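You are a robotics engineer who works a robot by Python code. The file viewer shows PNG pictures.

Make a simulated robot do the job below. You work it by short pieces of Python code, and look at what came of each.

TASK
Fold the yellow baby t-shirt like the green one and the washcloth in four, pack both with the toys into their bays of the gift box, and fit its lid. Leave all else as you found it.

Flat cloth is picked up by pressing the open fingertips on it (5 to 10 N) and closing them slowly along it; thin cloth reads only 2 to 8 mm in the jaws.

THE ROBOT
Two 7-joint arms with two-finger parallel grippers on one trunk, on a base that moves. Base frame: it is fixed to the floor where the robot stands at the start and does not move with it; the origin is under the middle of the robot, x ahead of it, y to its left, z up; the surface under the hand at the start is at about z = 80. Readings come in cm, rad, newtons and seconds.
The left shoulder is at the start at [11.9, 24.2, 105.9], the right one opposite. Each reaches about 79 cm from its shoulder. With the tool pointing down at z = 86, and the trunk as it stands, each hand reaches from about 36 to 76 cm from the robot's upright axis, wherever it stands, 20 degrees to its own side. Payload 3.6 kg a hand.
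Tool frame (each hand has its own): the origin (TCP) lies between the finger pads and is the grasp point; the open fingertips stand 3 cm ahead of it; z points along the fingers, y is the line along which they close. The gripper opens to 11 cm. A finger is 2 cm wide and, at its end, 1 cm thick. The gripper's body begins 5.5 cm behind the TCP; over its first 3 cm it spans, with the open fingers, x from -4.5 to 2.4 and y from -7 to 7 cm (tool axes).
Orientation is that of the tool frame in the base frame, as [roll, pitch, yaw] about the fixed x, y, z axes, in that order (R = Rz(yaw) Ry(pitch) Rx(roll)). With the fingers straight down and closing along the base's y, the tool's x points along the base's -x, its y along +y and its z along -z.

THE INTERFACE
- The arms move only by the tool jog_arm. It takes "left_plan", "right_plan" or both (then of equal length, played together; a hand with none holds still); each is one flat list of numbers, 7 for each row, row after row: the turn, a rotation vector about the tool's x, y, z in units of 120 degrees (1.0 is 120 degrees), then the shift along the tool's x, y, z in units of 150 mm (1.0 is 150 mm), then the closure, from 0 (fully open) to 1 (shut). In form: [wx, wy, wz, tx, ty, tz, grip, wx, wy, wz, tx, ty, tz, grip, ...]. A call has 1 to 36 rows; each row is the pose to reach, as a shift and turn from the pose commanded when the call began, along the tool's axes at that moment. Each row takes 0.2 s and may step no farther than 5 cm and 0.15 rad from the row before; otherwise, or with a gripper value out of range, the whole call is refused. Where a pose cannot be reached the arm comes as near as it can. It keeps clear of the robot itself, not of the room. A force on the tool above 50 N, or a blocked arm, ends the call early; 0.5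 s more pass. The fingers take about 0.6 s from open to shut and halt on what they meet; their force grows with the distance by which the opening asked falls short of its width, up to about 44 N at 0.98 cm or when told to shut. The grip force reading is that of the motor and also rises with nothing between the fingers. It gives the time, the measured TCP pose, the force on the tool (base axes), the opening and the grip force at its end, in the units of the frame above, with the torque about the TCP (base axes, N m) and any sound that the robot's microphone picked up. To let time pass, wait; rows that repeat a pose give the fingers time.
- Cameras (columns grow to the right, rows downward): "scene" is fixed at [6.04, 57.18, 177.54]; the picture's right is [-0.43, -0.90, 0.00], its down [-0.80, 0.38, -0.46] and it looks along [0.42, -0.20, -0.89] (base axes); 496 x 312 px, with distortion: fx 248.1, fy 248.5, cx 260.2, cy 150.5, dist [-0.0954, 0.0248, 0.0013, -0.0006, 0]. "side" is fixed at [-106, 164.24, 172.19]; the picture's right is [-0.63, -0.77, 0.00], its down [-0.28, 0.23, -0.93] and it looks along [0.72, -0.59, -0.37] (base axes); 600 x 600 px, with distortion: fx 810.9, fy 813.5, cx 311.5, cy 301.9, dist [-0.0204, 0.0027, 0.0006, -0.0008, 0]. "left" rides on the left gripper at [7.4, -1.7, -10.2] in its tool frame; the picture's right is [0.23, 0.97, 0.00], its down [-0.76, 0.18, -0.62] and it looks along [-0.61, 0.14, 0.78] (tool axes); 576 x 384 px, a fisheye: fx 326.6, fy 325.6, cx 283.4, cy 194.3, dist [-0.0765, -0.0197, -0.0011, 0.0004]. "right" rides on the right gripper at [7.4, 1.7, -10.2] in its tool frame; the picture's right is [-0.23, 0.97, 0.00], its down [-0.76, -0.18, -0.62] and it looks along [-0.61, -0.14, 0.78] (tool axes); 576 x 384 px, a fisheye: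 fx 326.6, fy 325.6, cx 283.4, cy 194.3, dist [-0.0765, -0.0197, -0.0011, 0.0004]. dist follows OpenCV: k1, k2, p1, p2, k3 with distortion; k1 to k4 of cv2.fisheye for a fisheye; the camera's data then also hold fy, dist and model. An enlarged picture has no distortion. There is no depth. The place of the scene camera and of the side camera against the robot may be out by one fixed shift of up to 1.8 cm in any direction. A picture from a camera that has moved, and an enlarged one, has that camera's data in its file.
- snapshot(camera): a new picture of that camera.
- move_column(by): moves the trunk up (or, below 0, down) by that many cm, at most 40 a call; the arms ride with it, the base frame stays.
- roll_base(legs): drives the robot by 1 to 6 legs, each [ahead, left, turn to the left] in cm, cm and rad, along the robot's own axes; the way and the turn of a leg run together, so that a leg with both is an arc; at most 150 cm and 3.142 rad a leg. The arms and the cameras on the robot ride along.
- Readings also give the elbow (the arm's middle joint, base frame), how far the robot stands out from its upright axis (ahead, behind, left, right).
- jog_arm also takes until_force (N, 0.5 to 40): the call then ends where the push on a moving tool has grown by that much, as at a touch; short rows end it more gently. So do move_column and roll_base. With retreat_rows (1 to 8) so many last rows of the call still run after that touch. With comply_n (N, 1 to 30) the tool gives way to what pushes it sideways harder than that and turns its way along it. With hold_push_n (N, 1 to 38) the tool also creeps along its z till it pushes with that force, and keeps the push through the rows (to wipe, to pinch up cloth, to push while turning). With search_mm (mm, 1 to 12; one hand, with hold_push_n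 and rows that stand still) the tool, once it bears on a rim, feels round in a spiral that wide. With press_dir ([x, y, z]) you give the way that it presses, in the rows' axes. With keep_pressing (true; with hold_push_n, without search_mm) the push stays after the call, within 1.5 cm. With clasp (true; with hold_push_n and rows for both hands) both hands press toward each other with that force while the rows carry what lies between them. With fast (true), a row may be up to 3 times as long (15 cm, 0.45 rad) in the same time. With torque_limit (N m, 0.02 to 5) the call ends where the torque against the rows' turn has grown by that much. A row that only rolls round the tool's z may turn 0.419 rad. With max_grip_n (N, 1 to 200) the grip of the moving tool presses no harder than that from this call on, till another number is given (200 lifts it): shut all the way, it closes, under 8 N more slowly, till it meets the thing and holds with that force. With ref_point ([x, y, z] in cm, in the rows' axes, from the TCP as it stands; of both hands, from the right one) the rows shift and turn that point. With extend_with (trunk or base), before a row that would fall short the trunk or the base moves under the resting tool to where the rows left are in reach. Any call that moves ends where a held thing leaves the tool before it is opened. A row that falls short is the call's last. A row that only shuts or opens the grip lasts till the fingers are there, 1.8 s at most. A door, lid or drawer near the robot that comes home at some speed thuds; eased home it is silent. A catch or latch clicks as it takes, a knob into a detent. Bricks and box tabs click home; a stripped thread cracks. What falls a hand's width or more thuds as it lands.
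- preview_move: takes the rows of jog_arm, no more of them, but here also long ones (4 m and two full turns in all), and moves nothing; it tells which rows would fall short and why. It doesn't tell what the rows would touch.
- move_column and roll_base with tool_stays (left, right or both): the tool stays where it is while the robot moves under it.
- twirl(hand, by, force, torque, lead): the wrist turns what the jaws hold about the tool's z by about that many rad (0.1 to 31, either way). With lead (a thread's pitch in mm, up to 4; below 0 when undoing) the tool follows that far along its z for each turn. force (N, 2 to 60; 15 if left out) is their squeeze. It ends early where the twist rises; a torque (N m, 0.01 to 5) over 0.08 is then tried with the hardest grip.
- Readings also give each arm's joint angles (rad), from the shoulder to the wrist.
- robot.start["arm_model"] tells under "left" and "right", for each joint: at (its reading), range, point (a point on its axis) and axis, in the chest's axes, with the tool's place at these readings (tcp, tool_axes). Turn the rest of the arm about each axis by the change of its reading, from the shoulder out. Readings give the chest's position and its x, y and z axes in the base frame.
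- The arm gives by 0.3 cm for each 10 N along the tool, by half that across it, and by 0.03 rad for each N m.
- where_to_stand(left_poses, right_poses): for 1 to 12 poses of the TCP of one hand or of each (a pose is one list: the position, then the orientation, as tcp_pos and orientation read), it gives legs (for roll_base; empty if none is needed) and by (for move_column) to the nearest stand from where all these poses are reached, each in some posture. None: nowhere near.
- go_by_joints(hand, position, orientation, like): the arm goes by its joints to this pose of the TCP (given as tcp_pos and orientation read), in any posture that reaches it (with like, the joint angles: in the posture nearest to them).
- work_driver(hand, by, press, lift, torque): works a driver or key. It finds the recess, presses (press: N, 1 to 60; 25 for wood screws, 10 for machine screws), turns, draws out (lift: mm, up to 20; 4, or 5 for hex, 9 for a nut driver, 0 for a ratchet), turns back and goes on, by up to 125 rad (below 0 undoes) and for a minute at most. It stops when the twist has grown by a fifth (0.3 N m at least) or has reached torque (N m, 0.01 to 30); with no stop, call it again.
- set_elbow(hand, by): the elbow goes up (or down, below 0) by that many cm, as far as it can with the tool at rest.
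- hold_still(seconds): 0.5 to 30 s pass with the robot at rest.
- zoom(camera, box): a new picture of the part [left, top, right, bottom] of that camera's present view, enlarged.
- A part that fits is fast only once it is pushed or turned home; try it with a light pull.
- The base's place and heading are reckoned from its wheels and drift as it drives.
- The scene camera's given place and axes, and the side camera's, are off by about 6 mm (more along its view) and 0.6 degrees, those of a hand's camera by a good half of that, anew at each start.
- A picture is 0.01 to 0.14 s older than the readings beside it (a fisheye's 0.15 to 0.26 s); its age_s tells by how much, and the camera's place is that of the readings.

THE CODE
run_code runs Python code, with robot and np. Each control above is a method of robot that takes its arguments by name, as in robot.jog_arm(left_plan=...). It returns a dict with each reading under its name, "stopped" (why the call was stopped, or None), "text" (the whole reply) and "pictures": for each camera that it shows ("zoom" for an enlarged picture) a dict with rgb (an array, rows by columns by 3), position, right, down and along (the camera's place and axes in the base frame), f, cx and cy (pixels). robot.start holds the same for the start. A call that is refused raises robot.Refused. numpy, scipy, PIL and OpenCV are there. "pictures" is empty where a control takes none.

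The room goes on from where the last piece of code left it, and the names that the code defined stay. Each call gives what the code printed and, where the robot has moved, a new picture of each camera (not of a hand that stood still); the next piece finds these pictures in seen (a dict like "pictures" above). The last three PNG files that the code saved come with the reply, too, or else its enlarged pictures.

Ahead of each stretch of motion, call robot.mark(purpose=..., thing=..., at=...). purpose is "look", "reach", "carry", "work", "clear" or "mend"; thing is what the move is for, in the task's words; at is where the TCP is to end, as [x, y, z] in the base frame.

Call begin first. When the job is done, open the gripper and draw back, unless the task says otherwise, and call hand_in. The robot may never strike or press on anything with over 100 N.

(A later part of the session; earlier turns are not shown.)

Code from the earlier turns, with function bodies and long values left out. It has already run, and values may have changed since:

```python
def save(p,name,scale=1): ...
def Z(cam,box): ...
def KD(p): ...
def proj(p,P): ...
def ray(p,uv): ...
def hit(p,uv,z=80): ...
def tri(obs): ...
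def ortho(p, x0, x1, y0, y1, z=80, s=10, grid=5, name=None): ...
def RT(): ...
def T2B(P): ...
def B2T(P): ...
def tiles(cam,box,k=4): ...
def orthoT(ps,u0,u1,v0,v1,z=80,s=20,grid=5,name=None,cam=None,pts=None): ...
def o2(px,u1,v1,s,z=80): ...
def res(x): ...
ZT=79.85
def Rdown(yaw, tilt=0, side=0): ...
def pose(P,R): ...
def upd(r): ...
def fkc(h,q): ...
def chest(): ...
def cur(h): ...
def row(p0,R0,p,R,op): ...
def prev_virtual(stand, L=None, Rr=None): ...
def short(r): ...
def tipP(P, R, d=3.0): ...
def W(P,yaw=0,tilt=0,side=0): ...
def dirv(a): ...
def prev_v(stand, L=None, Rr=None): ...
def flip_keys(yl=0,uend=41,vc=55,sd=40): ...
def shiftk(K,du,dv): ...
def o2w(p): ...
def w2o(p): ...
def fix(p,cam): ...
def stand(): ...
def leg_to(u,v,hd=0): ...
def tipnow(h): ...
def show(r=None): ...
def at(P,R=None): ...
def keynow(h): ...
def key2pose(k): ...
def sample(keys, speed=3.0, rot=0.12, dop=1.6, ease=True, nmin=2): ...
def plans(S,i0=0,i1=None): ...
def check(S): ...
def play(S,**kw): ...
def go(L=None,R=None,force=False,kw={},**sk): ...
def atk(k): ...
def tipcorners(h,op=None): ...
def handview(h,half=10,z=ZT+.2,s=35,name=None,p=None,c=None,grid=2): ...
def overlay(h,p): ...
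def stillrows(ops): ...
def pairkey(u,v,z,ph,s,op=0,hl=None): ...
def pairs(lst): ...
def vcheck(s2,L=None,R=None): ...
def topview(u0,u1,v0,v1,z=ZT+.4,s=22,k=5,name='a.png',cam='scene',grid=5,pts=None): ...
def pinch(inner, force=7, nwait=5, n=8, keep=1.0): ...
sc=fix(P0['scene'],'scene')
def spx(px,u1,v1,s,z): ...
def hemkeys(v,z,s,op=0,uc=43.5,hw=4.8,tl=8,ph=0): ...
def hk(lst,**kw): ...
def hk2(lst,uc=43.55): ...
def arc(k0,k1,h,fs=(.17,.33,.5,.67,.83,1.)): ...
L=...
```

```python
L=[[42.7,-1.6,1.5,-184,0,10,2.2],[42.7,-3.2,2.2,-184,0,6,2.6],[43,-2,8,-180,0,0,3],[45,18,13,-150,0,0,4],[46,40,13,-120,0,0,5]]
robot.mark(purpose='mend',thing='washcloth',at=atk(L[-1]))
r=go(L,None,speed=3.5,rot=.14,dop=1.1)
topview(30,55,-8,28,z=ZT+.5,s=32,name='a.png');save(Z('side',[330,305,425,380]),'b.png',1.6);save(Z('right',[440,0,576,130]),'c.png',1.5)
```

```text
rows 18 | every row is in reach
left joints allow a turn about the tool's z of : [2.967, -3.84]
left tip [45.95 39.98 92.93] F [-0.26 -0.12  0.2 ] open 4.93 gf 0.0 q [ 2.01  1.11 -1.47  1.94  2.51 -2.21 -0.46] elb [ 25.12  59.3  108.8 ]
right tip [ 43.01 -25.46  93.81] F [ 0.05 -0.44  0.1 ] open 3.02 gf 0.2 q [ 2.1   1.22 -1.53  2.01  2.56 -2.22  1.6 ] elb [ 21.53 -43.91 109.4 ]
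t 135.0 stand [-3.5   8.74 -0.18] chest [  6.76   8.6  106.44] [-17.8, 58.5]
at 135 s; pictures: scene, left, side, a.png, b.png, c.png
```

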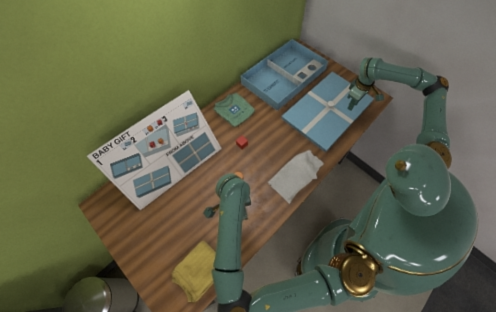

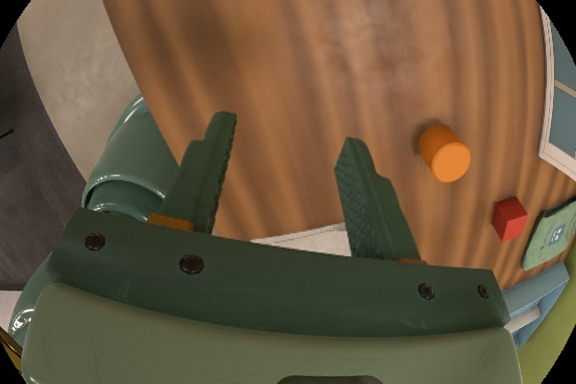

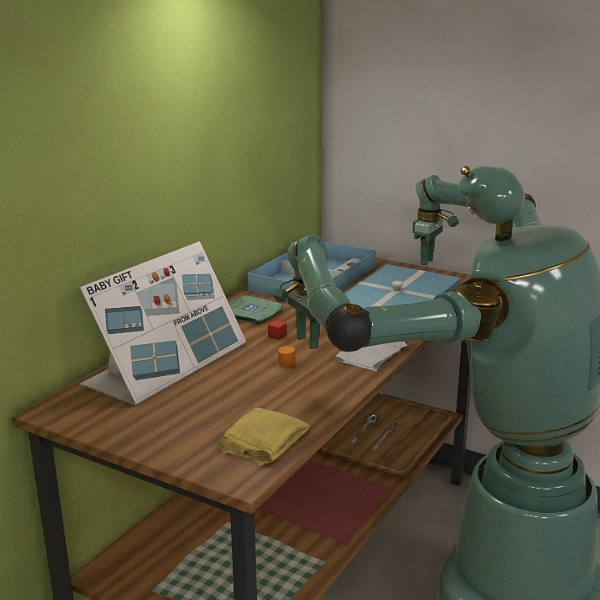

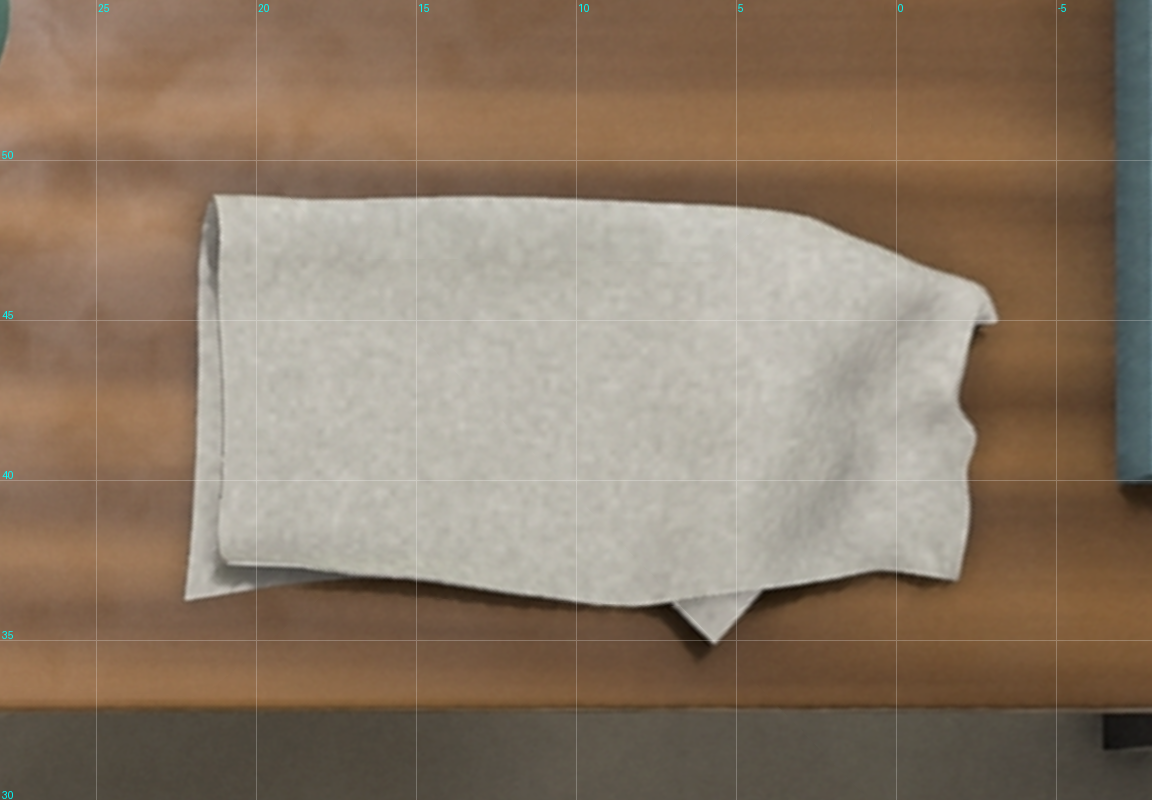

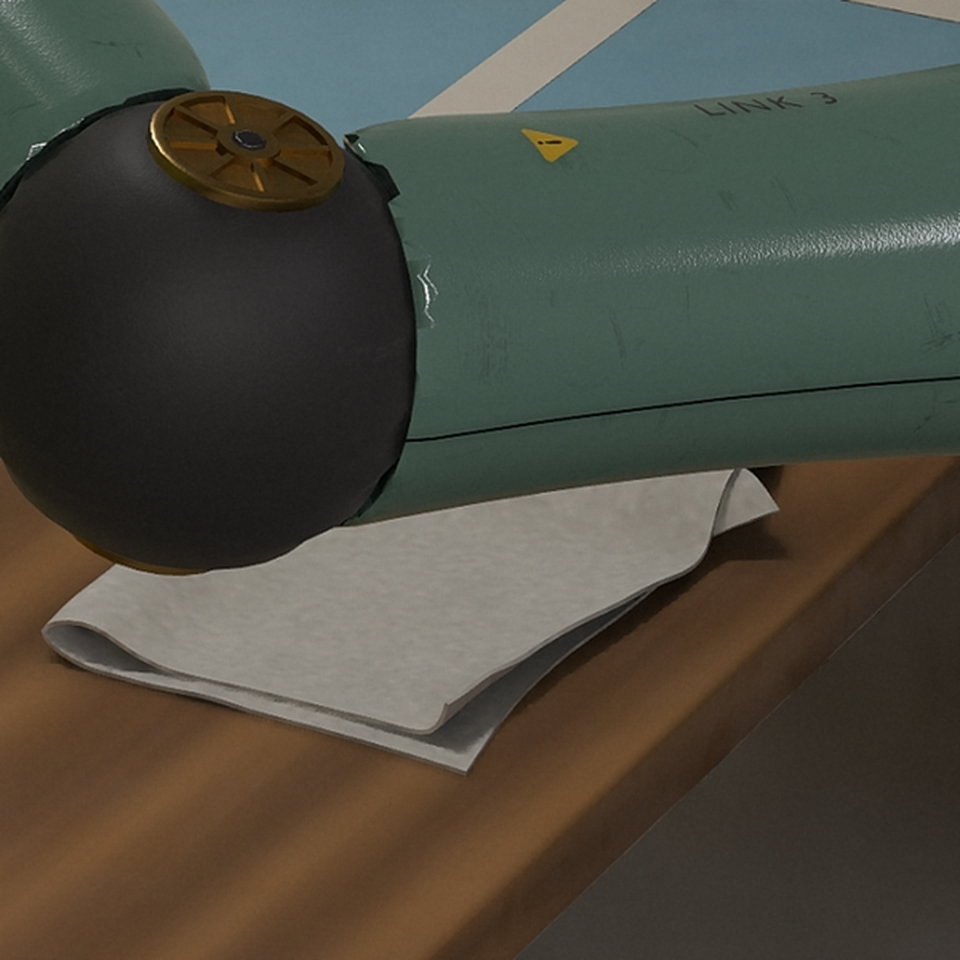

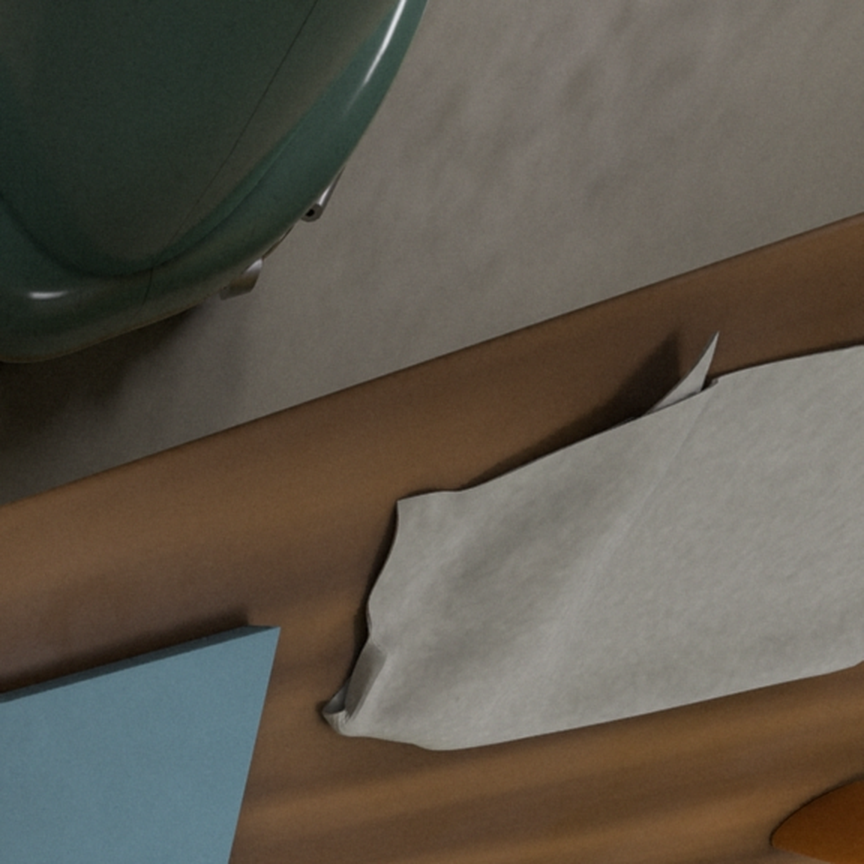

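```python
R=[[43,-2,11,0,0,0,5.2],[42.8,8.8,6,0,0,0,5.4],[42.8,9.3,3,0,0,0,5.4]]
robot.mark(purpose='reach',thing='washcloth',at=atk(R[-1]))
r=go(None,R,speed=3.5,rot=.14)
handview('right',half=15,s=32,z=ZT+.4,grid=1,name='a.png');save(Z('right',[100,20,400,230]),'c.png',1.6);save(Z('side',[330,305,425,380]),'b.png',1.6)
```

```text
rows 13 | every row is in reach
right joints allow a turn about the tool's z of : [1.745, -5.585]
left tip [45.99 40.01 93.  ] F [ 0.19 -0.07  0.  ] open 4.93 gf 0.0 q [ 2.01  1.11 -1.47  1.93  2.51 -2.21 -0.46] elb [ 25.21  59.27 108.89]
right tip [42.8   9.37 82.93] F [-0.03 -0.63  0.3 ] open 5.24 gf 0.0 q [ 1.86  0.21 -1.61  1.77  2.16 -1.85  2.14] elb [ 39.58 -19.44 106.21]
t 138.2 stand [-3.5   8.74 -0.18] chest [  6.75   8.62 106.46] [-17.8, 58.5]
at 138 s; pictures: scene, right, side, a.png, c.png, b.png
```

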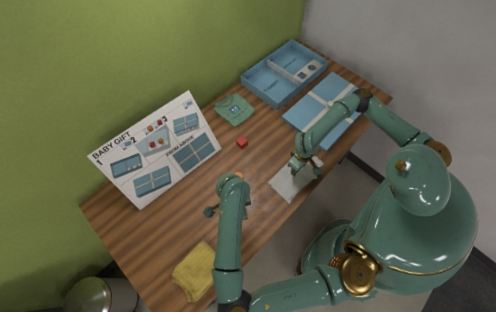

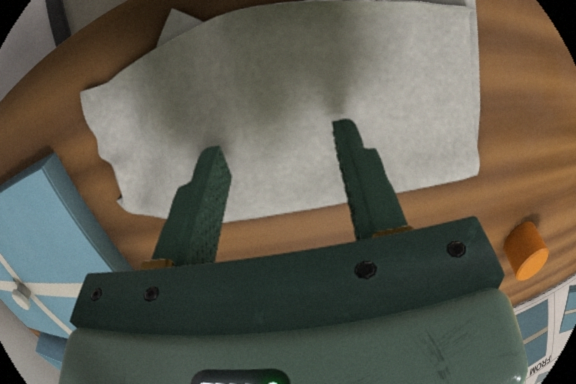

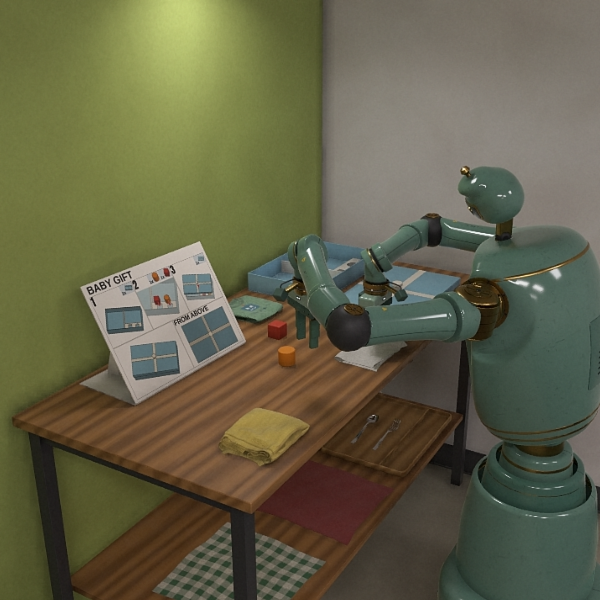

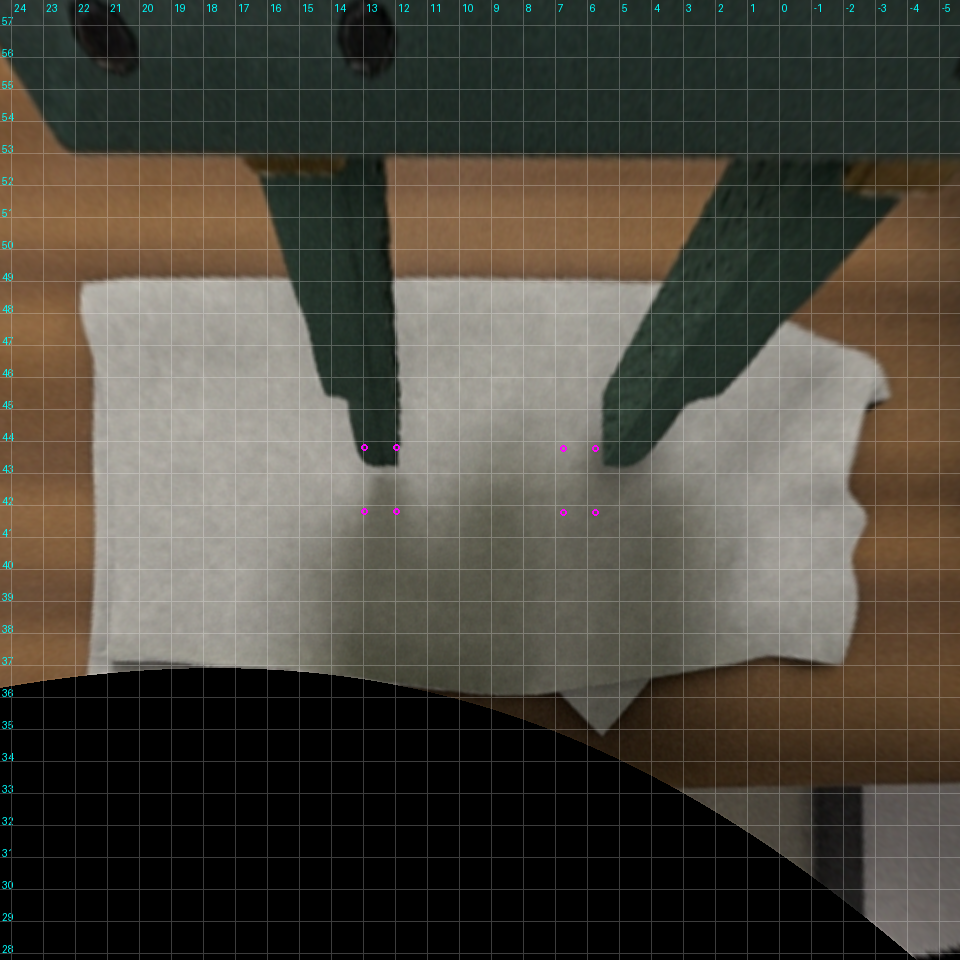

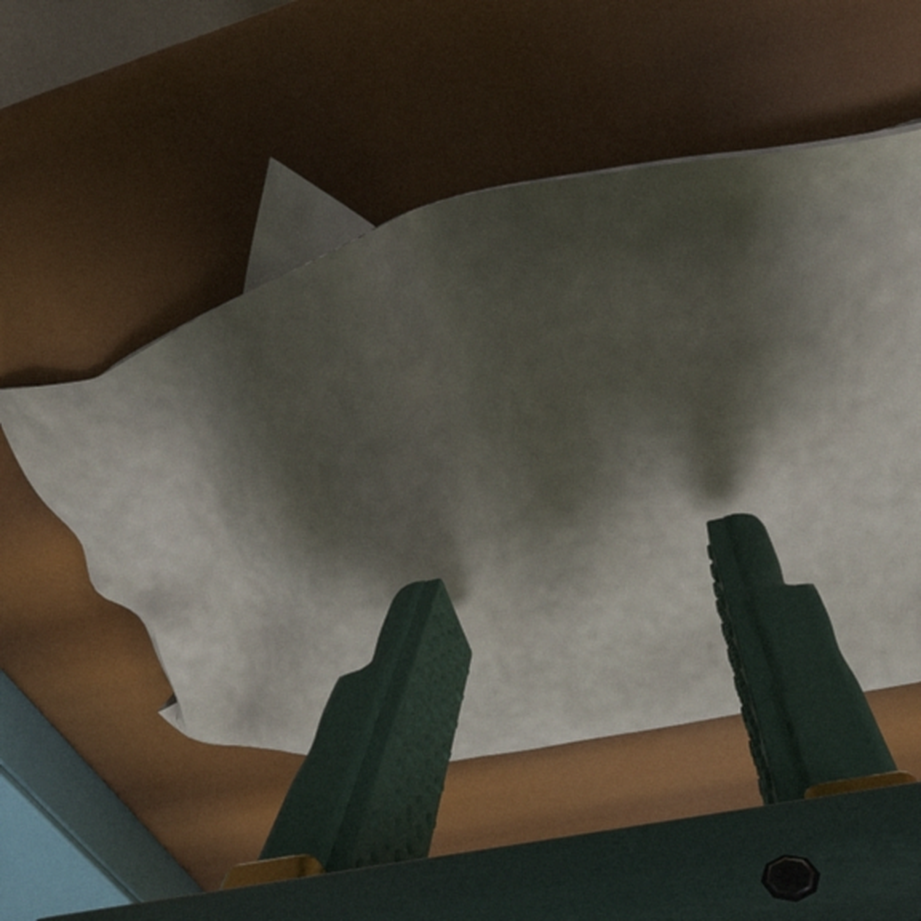

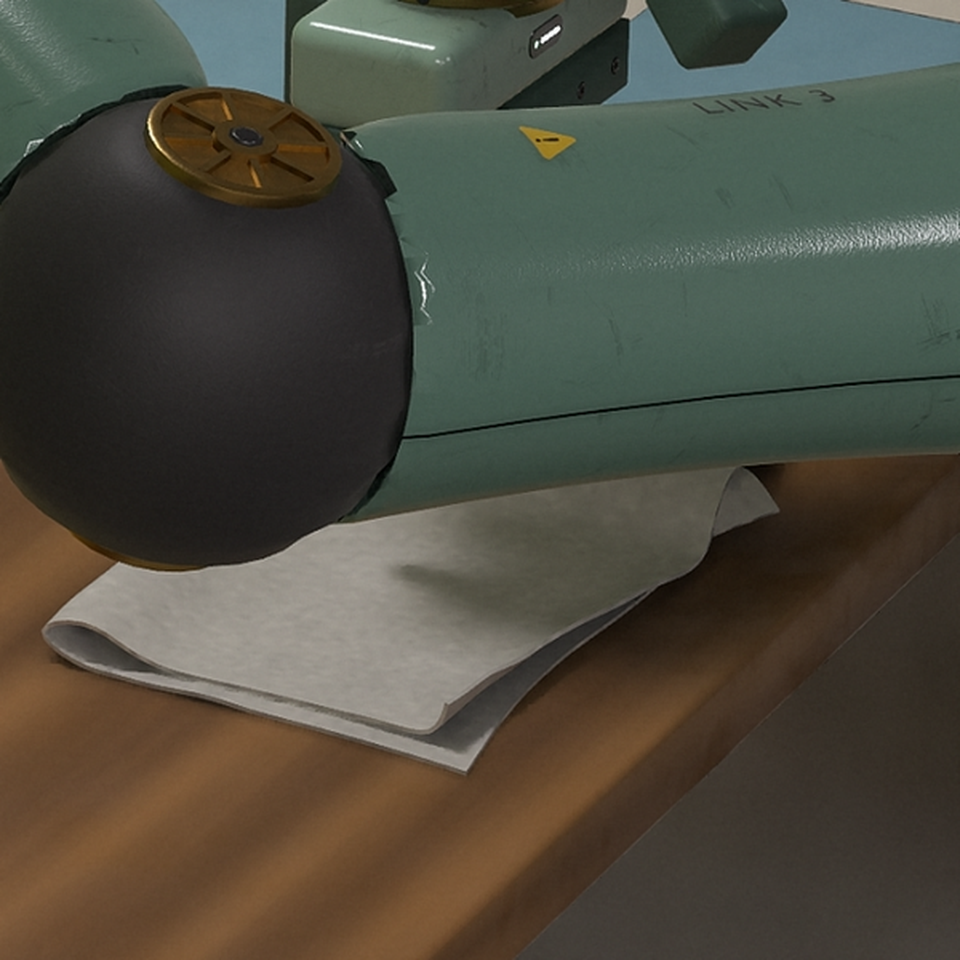

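```python
zr=fix(Z('right',[100,20,400,230]),'right');zs=fix(Z('side',[330,305,425,380]),'side')
for a,b in[((271,158),(778,512)),((376,226),(712,536))]:
    X,e=tri([(zr,np.array(a)/1.6),(zs,np.array(b)/1.6)]);print(B2T(X)-[0,0,ZT],e)
X,e=tri([(zr,np.array((271,158))/1.6),(zs,np.array((778,512))/1.6),(sc,spx((714,642),55,28,32,ZT+.5))]);print(B2T(X)-[0,0,ZT],e)
for z in(.2,1,1.5): print(z,B2T(hit(zr,np.array([[271,158],[376,226],[245,293],[100,375],[450,200]])/1.6,ZT+z))[:,:2].ravel())
```

```text
[34.89  5.83  1.11] [0.01 0.01]
[36.23  6.99  0.55] [0.04 0.04]
[34.88  5.9   1.12] [0.06 0.01 0.07]
0.2 [34.85  5.51 36.21  6.88 36.66  4.   37.35  0.37 36.15  8.33]
1 [34.88  5.79 36.17  7.09 36.6   4.36 37.25  0.91 36.11  8.47]
1.5 [34.89  5.96 36.15  7.22 36.56  4.58 37.19  1.24 36.09  8.56]
at 138 s; pictures: 450_zoom.png, 451_zoom.png
```

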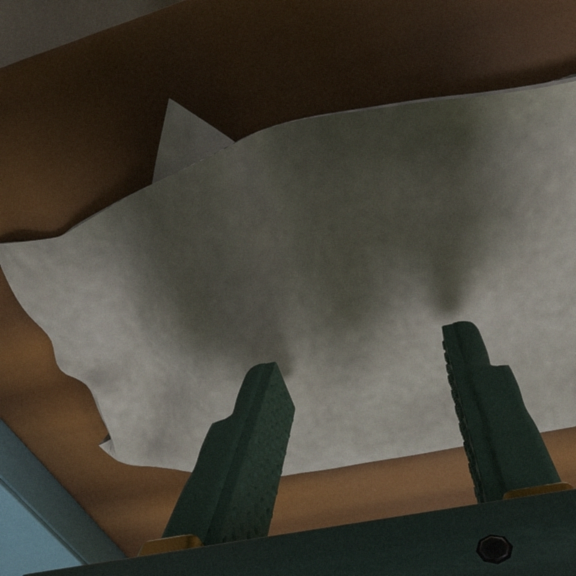

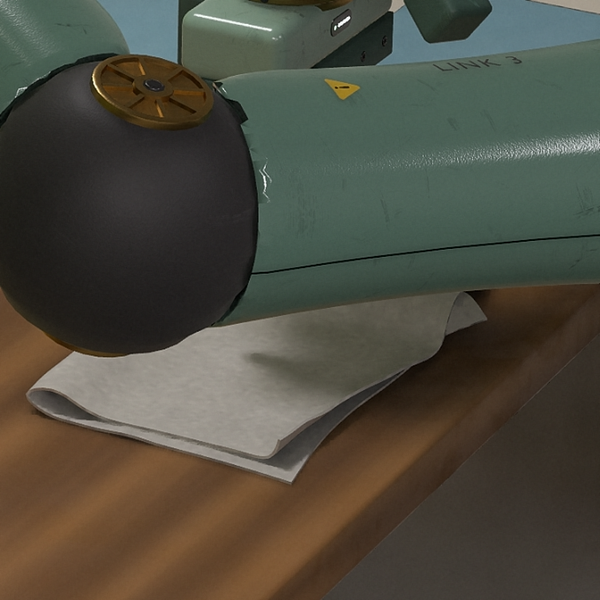

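```python
R=[[38,7.2,4.2,0,0,0,1.8],[35.0,5.8,3.0,0,0,0,0],[34.95,5.7,0.65,0,0,0,0]]
robot.mark(purpose='mend',thing='washcloth',at=atk([35.3,-2.8,0.2,35,0,0,0]))
r=go(None,R,speed=2,rot=.14,dop=1.4)
k0=keynow('right');z=k0[2]
S=sample({'right':[[34.7,2.5,z,12,0,0,0],[34.85,-0.5,z,24,0,0,0],[35.3,-2.8,z,35,0,0,0]]},speed=0.9,rot=.1)
S['right']=np.vstack([[k0]*4,S['right']])
if check(S): r=play(S,hold_push_n=3.5)
topview(30,55,-8,28,z=ZT+.5,s=32,name='a.png');handview('right',half=12,s=36,z=ZT+.3,grid=1,name='c.png',c=[42,4]);save(Z('side',[330,305,425,380]),'b.png',1.6)
```

```text
rows 7 | every row is in reach
right joints allow a turn about the tool's z of : [0.698, -5.934]
left tip [45.99 40.01 92.99] F [ 0.34 -0.24  0.3 ] open 4.93 gf 0.0 q [ 2.01  1.11 -1.47  1.93  2.51 -2.21 -0.46] elb [ 25.21  59.27 108.89]
right tip [34.96  5.64 80.47] F [-0.18 -0.47  0.4 ] open 0.0 gf 32.6 q [ 1.85  0.32 -1.69  2.14  2.06 -1.78  2.37] elb [ 38.92 -22.81 105.6 ]
t 140.0 stand [-3.5   8.74 -0.18] chest [  6.77   8.62 106.44] [-17.8, 58.5]
rows 15 | every row is in reach
right joints allow a turn about the tool's z of : [1.571, -5.236]
left tip [45.99 40.01 92.98] F [ 0.34 -0.24  0.3 ] open 4.93 gf 0.1 q [ 2.01  1.11 -1.47  1.93  2.51 -2.21 -0.46] elb [ 25.21  59.27 108.89]
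right tip [35.34 -2.82 80.18] F [ 0.09 -0.04  2.2 ] open 0.0 gf 33.8 q [ 1.76  0.64 -1.62  2.31  2.04 -1.86  1.65] elb [ 35.07 -31.94 103.3 ]
t 143.4 stand [-3.5   8.74 -0.18] chest [  6.77   8.61 106.44] [-17.8, 58.5]
at 143 s; pictures: scene, right, side, a.png, c.png, b.png
```

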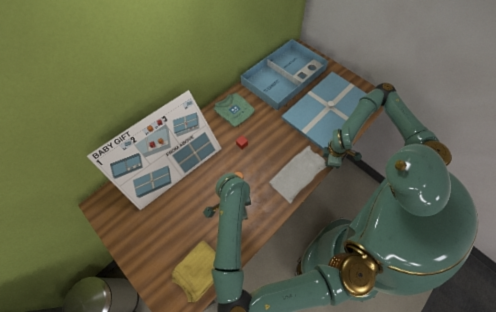

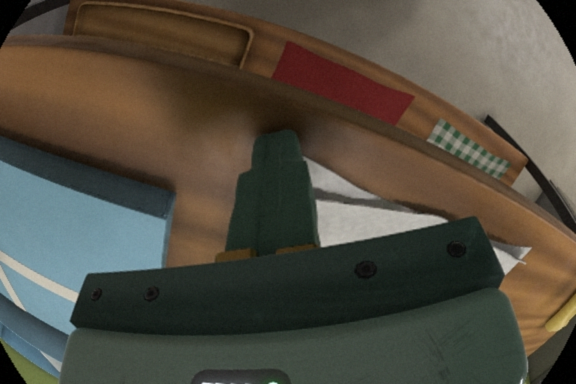

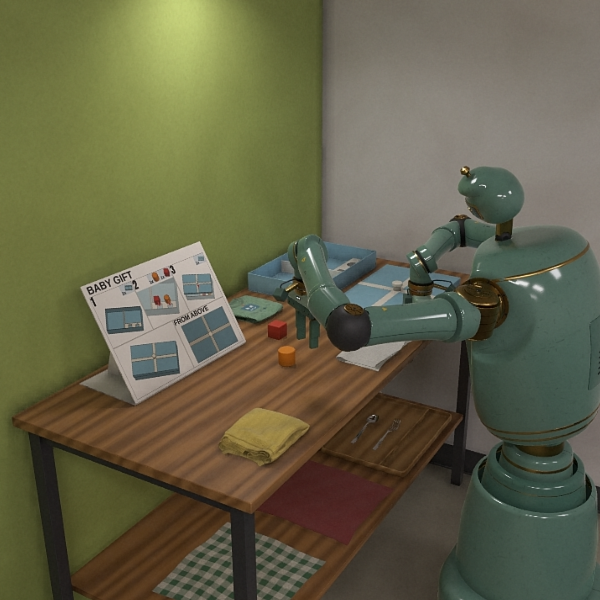

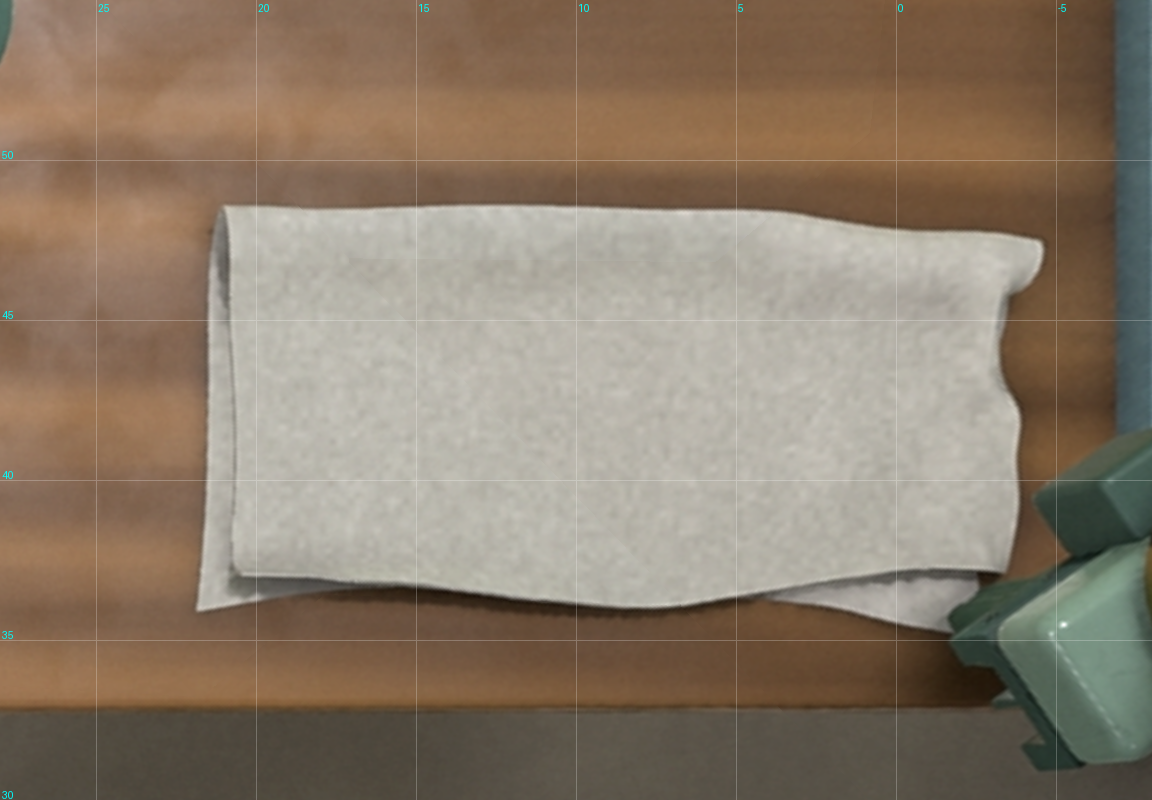

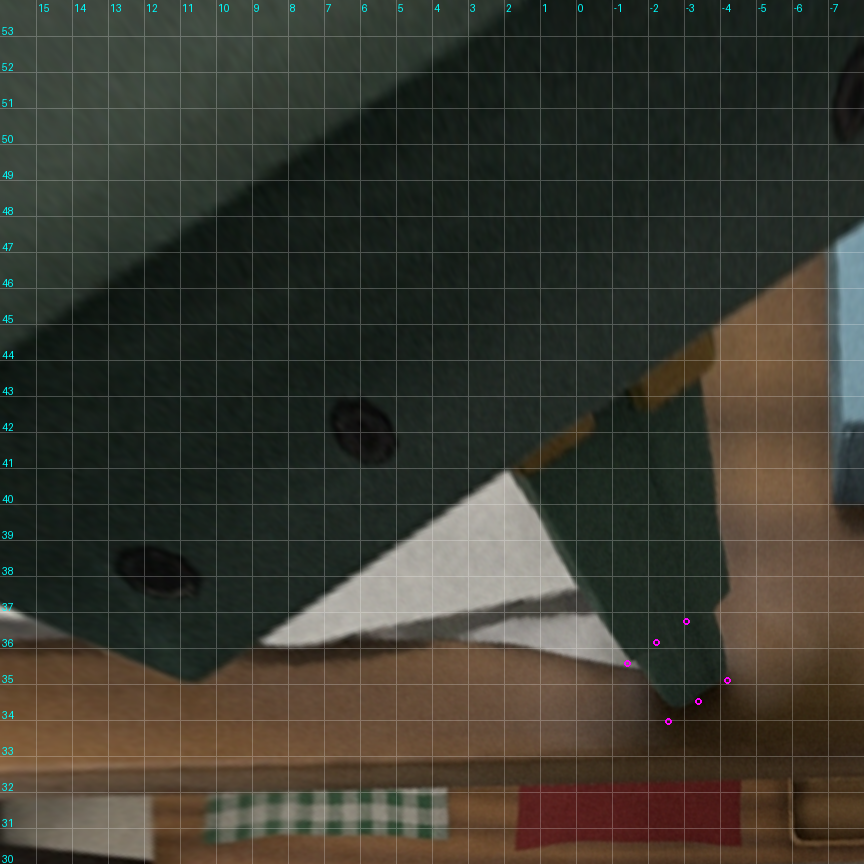

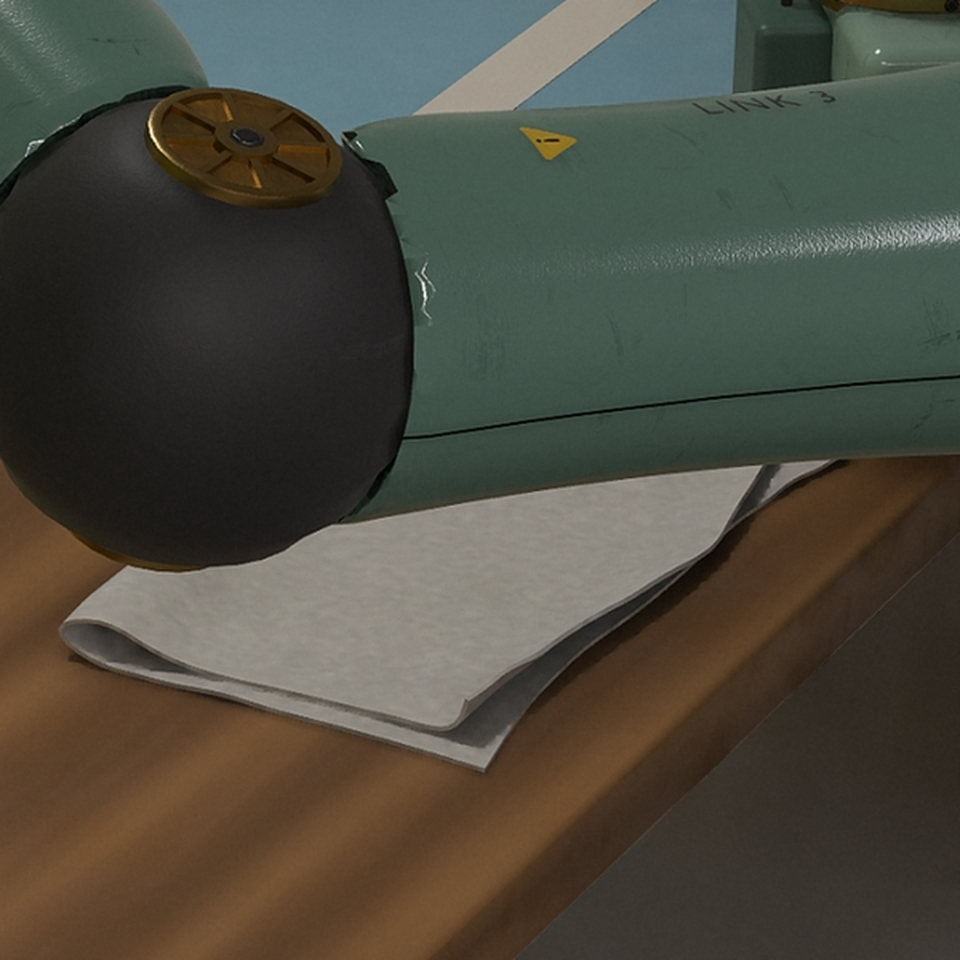

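```python
R=[[35.2,-2.9,2.5,33,0,0,0.5],[38.5,2.5,5,15,0,0,4],[41.7,8.95,3,0,0,0,6.0],[41.7,8.95,0.8,0,0,0,6.0]]
robot.mark(purpose='reach',thing='washcloth',at=atk(R[-1]))
r=go(None,R,speed=2.5,rot=.14,dop=1.6)
handview('right',half=15,s=30,z=ZT+.35,grid=1,name='a.png')
```

```text
rows 9 | every row is in reach
right joints allow a turn about the tool's z of : [1.745, -5.585]
left tip [45.99 40.01 92.99] F [0.24 0.34 0.5 ] open 4.93 gf 0.0 q [ 2.01  1.11 -1.47  1.93  2.51 -2.21 -0.46] elb [ 25.21  59.27 108.89]
right tip [41.6   8.99 80.48] F [-0.14 -0.37  0.4 ] open 5.91 gf 0.1 q [ 1.87  0.21 -1.7   1.82  2.1  -1.75  2.14] elb [ 39.55 -19.52 106.1 ]
t 145.5 stand [-3.5   8.74 -0.18] chest [  6.75   8.62 106.48] [-17.8, 58.5]
at 146 s; pictures: scene, right, side, a.png
```

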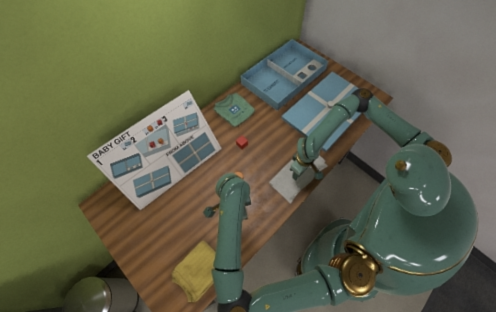

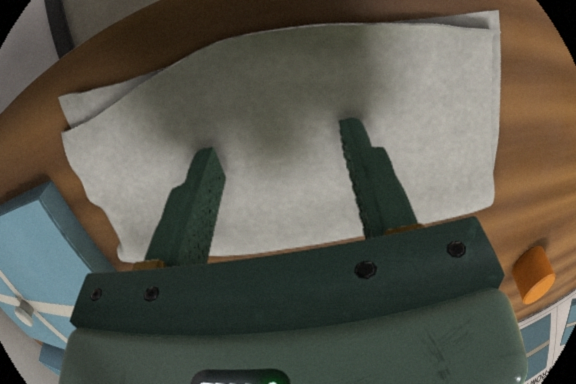

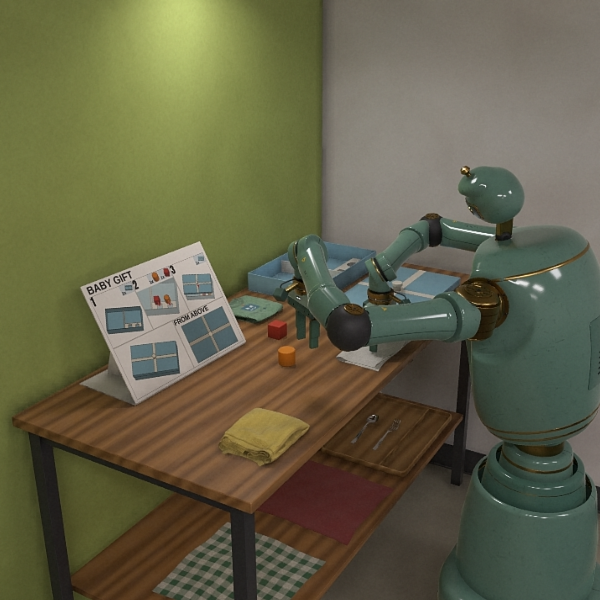

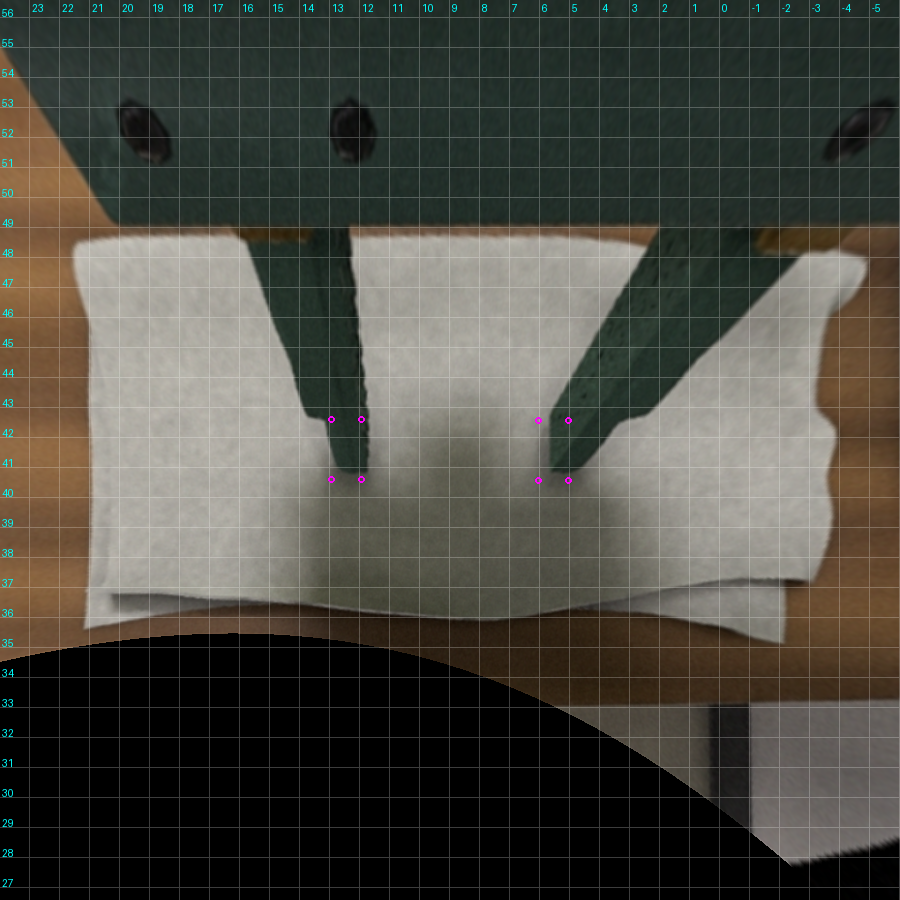

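```python
robot.mark(purpose='work',thing='washcloth',at=atk([42.3,8.95,15,0,0,0,0]))
r=pinch({'right':(1,0)},force=8,n=13,keep=.3)
save(Z('right',[140,0,420,200]),'a.png',1.5)
k=keynow('right');k[2]=4.5
r=go(None,[k],speed=1.5)
save(Z('right',[140,0,420,200]),'b.png',1.5);save(Z('side',[330,305,425,380]),'c.png',1.3)
```

```text
right joints allow a turn about the tool's z of : [1.745, -5.585]
left tip [45.93 40.   93.02] F [ 0.32 -0.01  0.2 ] open 4.93 gf 0.0 q [ 2.01  1.11 -1.47  1.93  2.51 -2.21 -0.46] elb [ 25.21  59.27 108.89]
right tip [42.44  9.06 80.19] F [-2.3  -0.41  8.2 ] open 0.31 gf 43.9 q [ 1.86  0.21 -1.7   1.78  2.09 -1.75  2.1 ] elb [ 39.57 -19.44 105.9 ]
t 156.9 stand [-3.5   8.74 -0.18] chest [  6.67   8.61 106.51] [-17.8, 58.5]
rows 4 | every row is in reach
right joints allow a turn about the tool's z of : [1.745, -5.76]
left tip [45.99 39.99 93.  ] F [ 0.09 -0.04  0.4 ] open 4.93 gf 0.1 q [ 2.01  1.11 -1.47  1.93  2.51 -2.21 -0.46] elb [ 25.21  59.27 108.89]
right tip [42.49  9.   84.08] F [ 0.08 -0.35  0.1 ] open 0.31 gf 44.8 q [ 1.96  0.21 -1.68  1.79  2.21 -1.78  2.12] elb [ 39.43 -19.49 108.9 ]
t 158.2 stand [-3.5   8.74 -0.18] chest [  6.76   8.61 106.48] [-17.8, 58.5]
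at 158 s; pictures: scene, right, side, a.png, b.png, c.png
```

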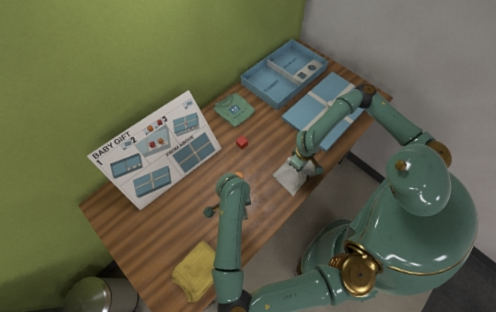

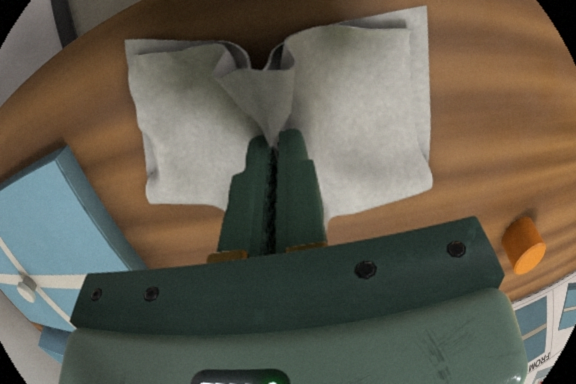

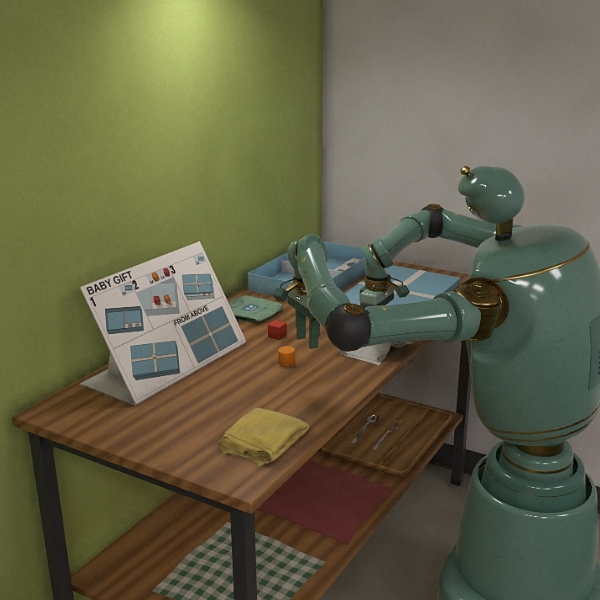

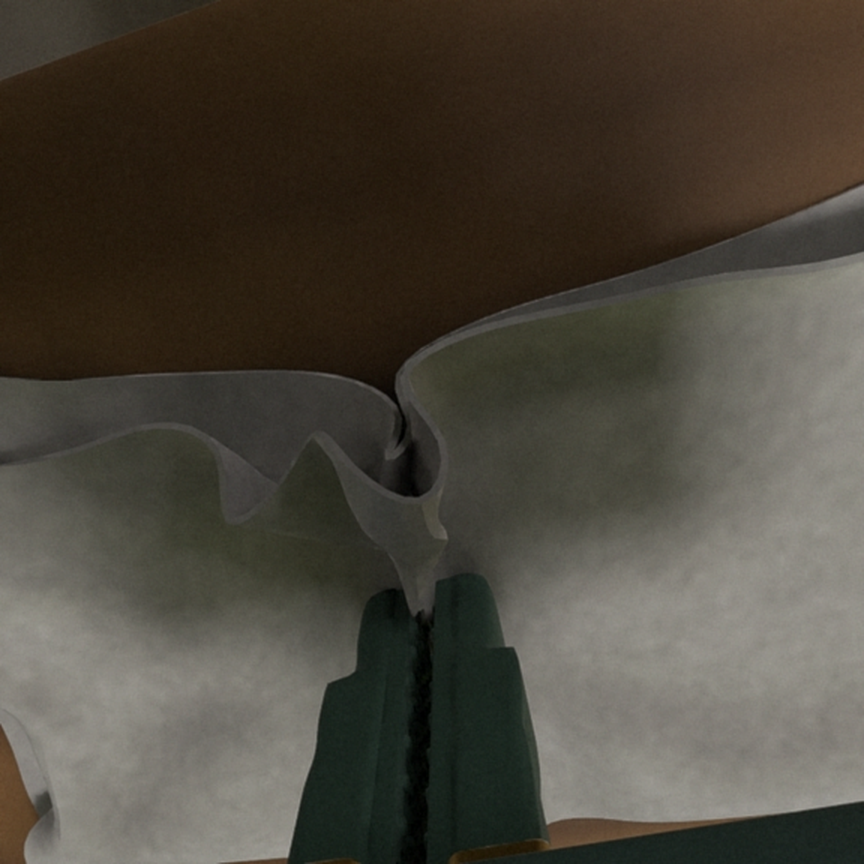

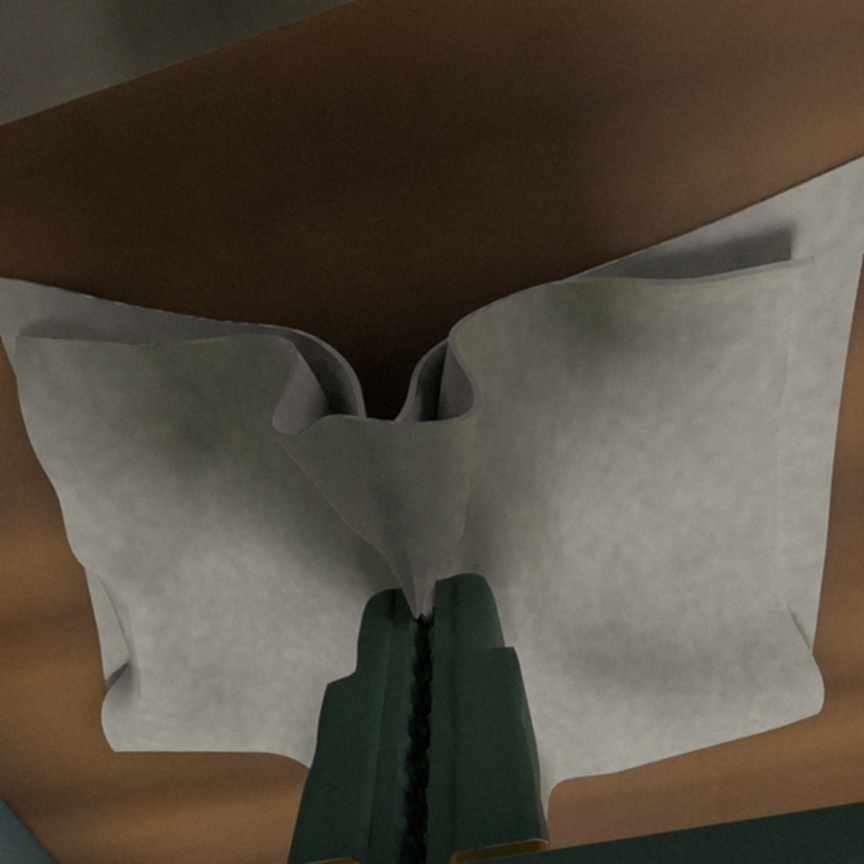

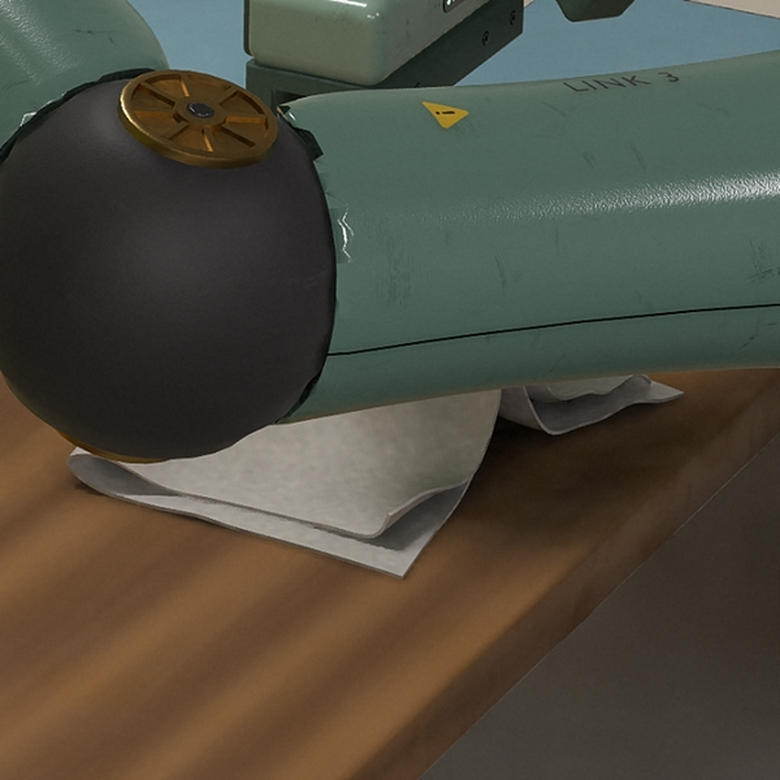

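```python
k=keynow('right');k[2]=14.5;k[0]=44
r=go(None,[k],speed=1.8)
save(Z('right',[140,0,420,200]),'b.png',1.5);save(Z('side',[330,280,425,380]),'c.png',1.3);save(Z('scene',[270,140,340,200]),'a.png',1.8)
```

```text
rows 7 | every row is in reach
right joints allow a turn about the tool's z of : [1.571, -5.76]
left tip [45.99 39.99 92.98] F [0.01 0.32 0.  ] open 4.93 gf 0.0 q [ 2.01  1.11 -1.47  1.93  2.51 -2.21 -0.46] elb [ 25.21  59.27 108.89]
right tip [43.93  8.97 94.31] F [-0.12 -0.6   0.  ] open 0.31 gf 44.3 q [ 2.16  0.2  -1.6   1.68  2.5  -1.93  2.09] elb [ 38.06 -19.18 115.5 ]
t 160.0 stand [-3.5   8.74 -0.18] chest [  6.74   8.62 106.51] [-17.8, 58.5]
at 161 s; pictures: scene, right, side, b.png, c.png, a.png
```

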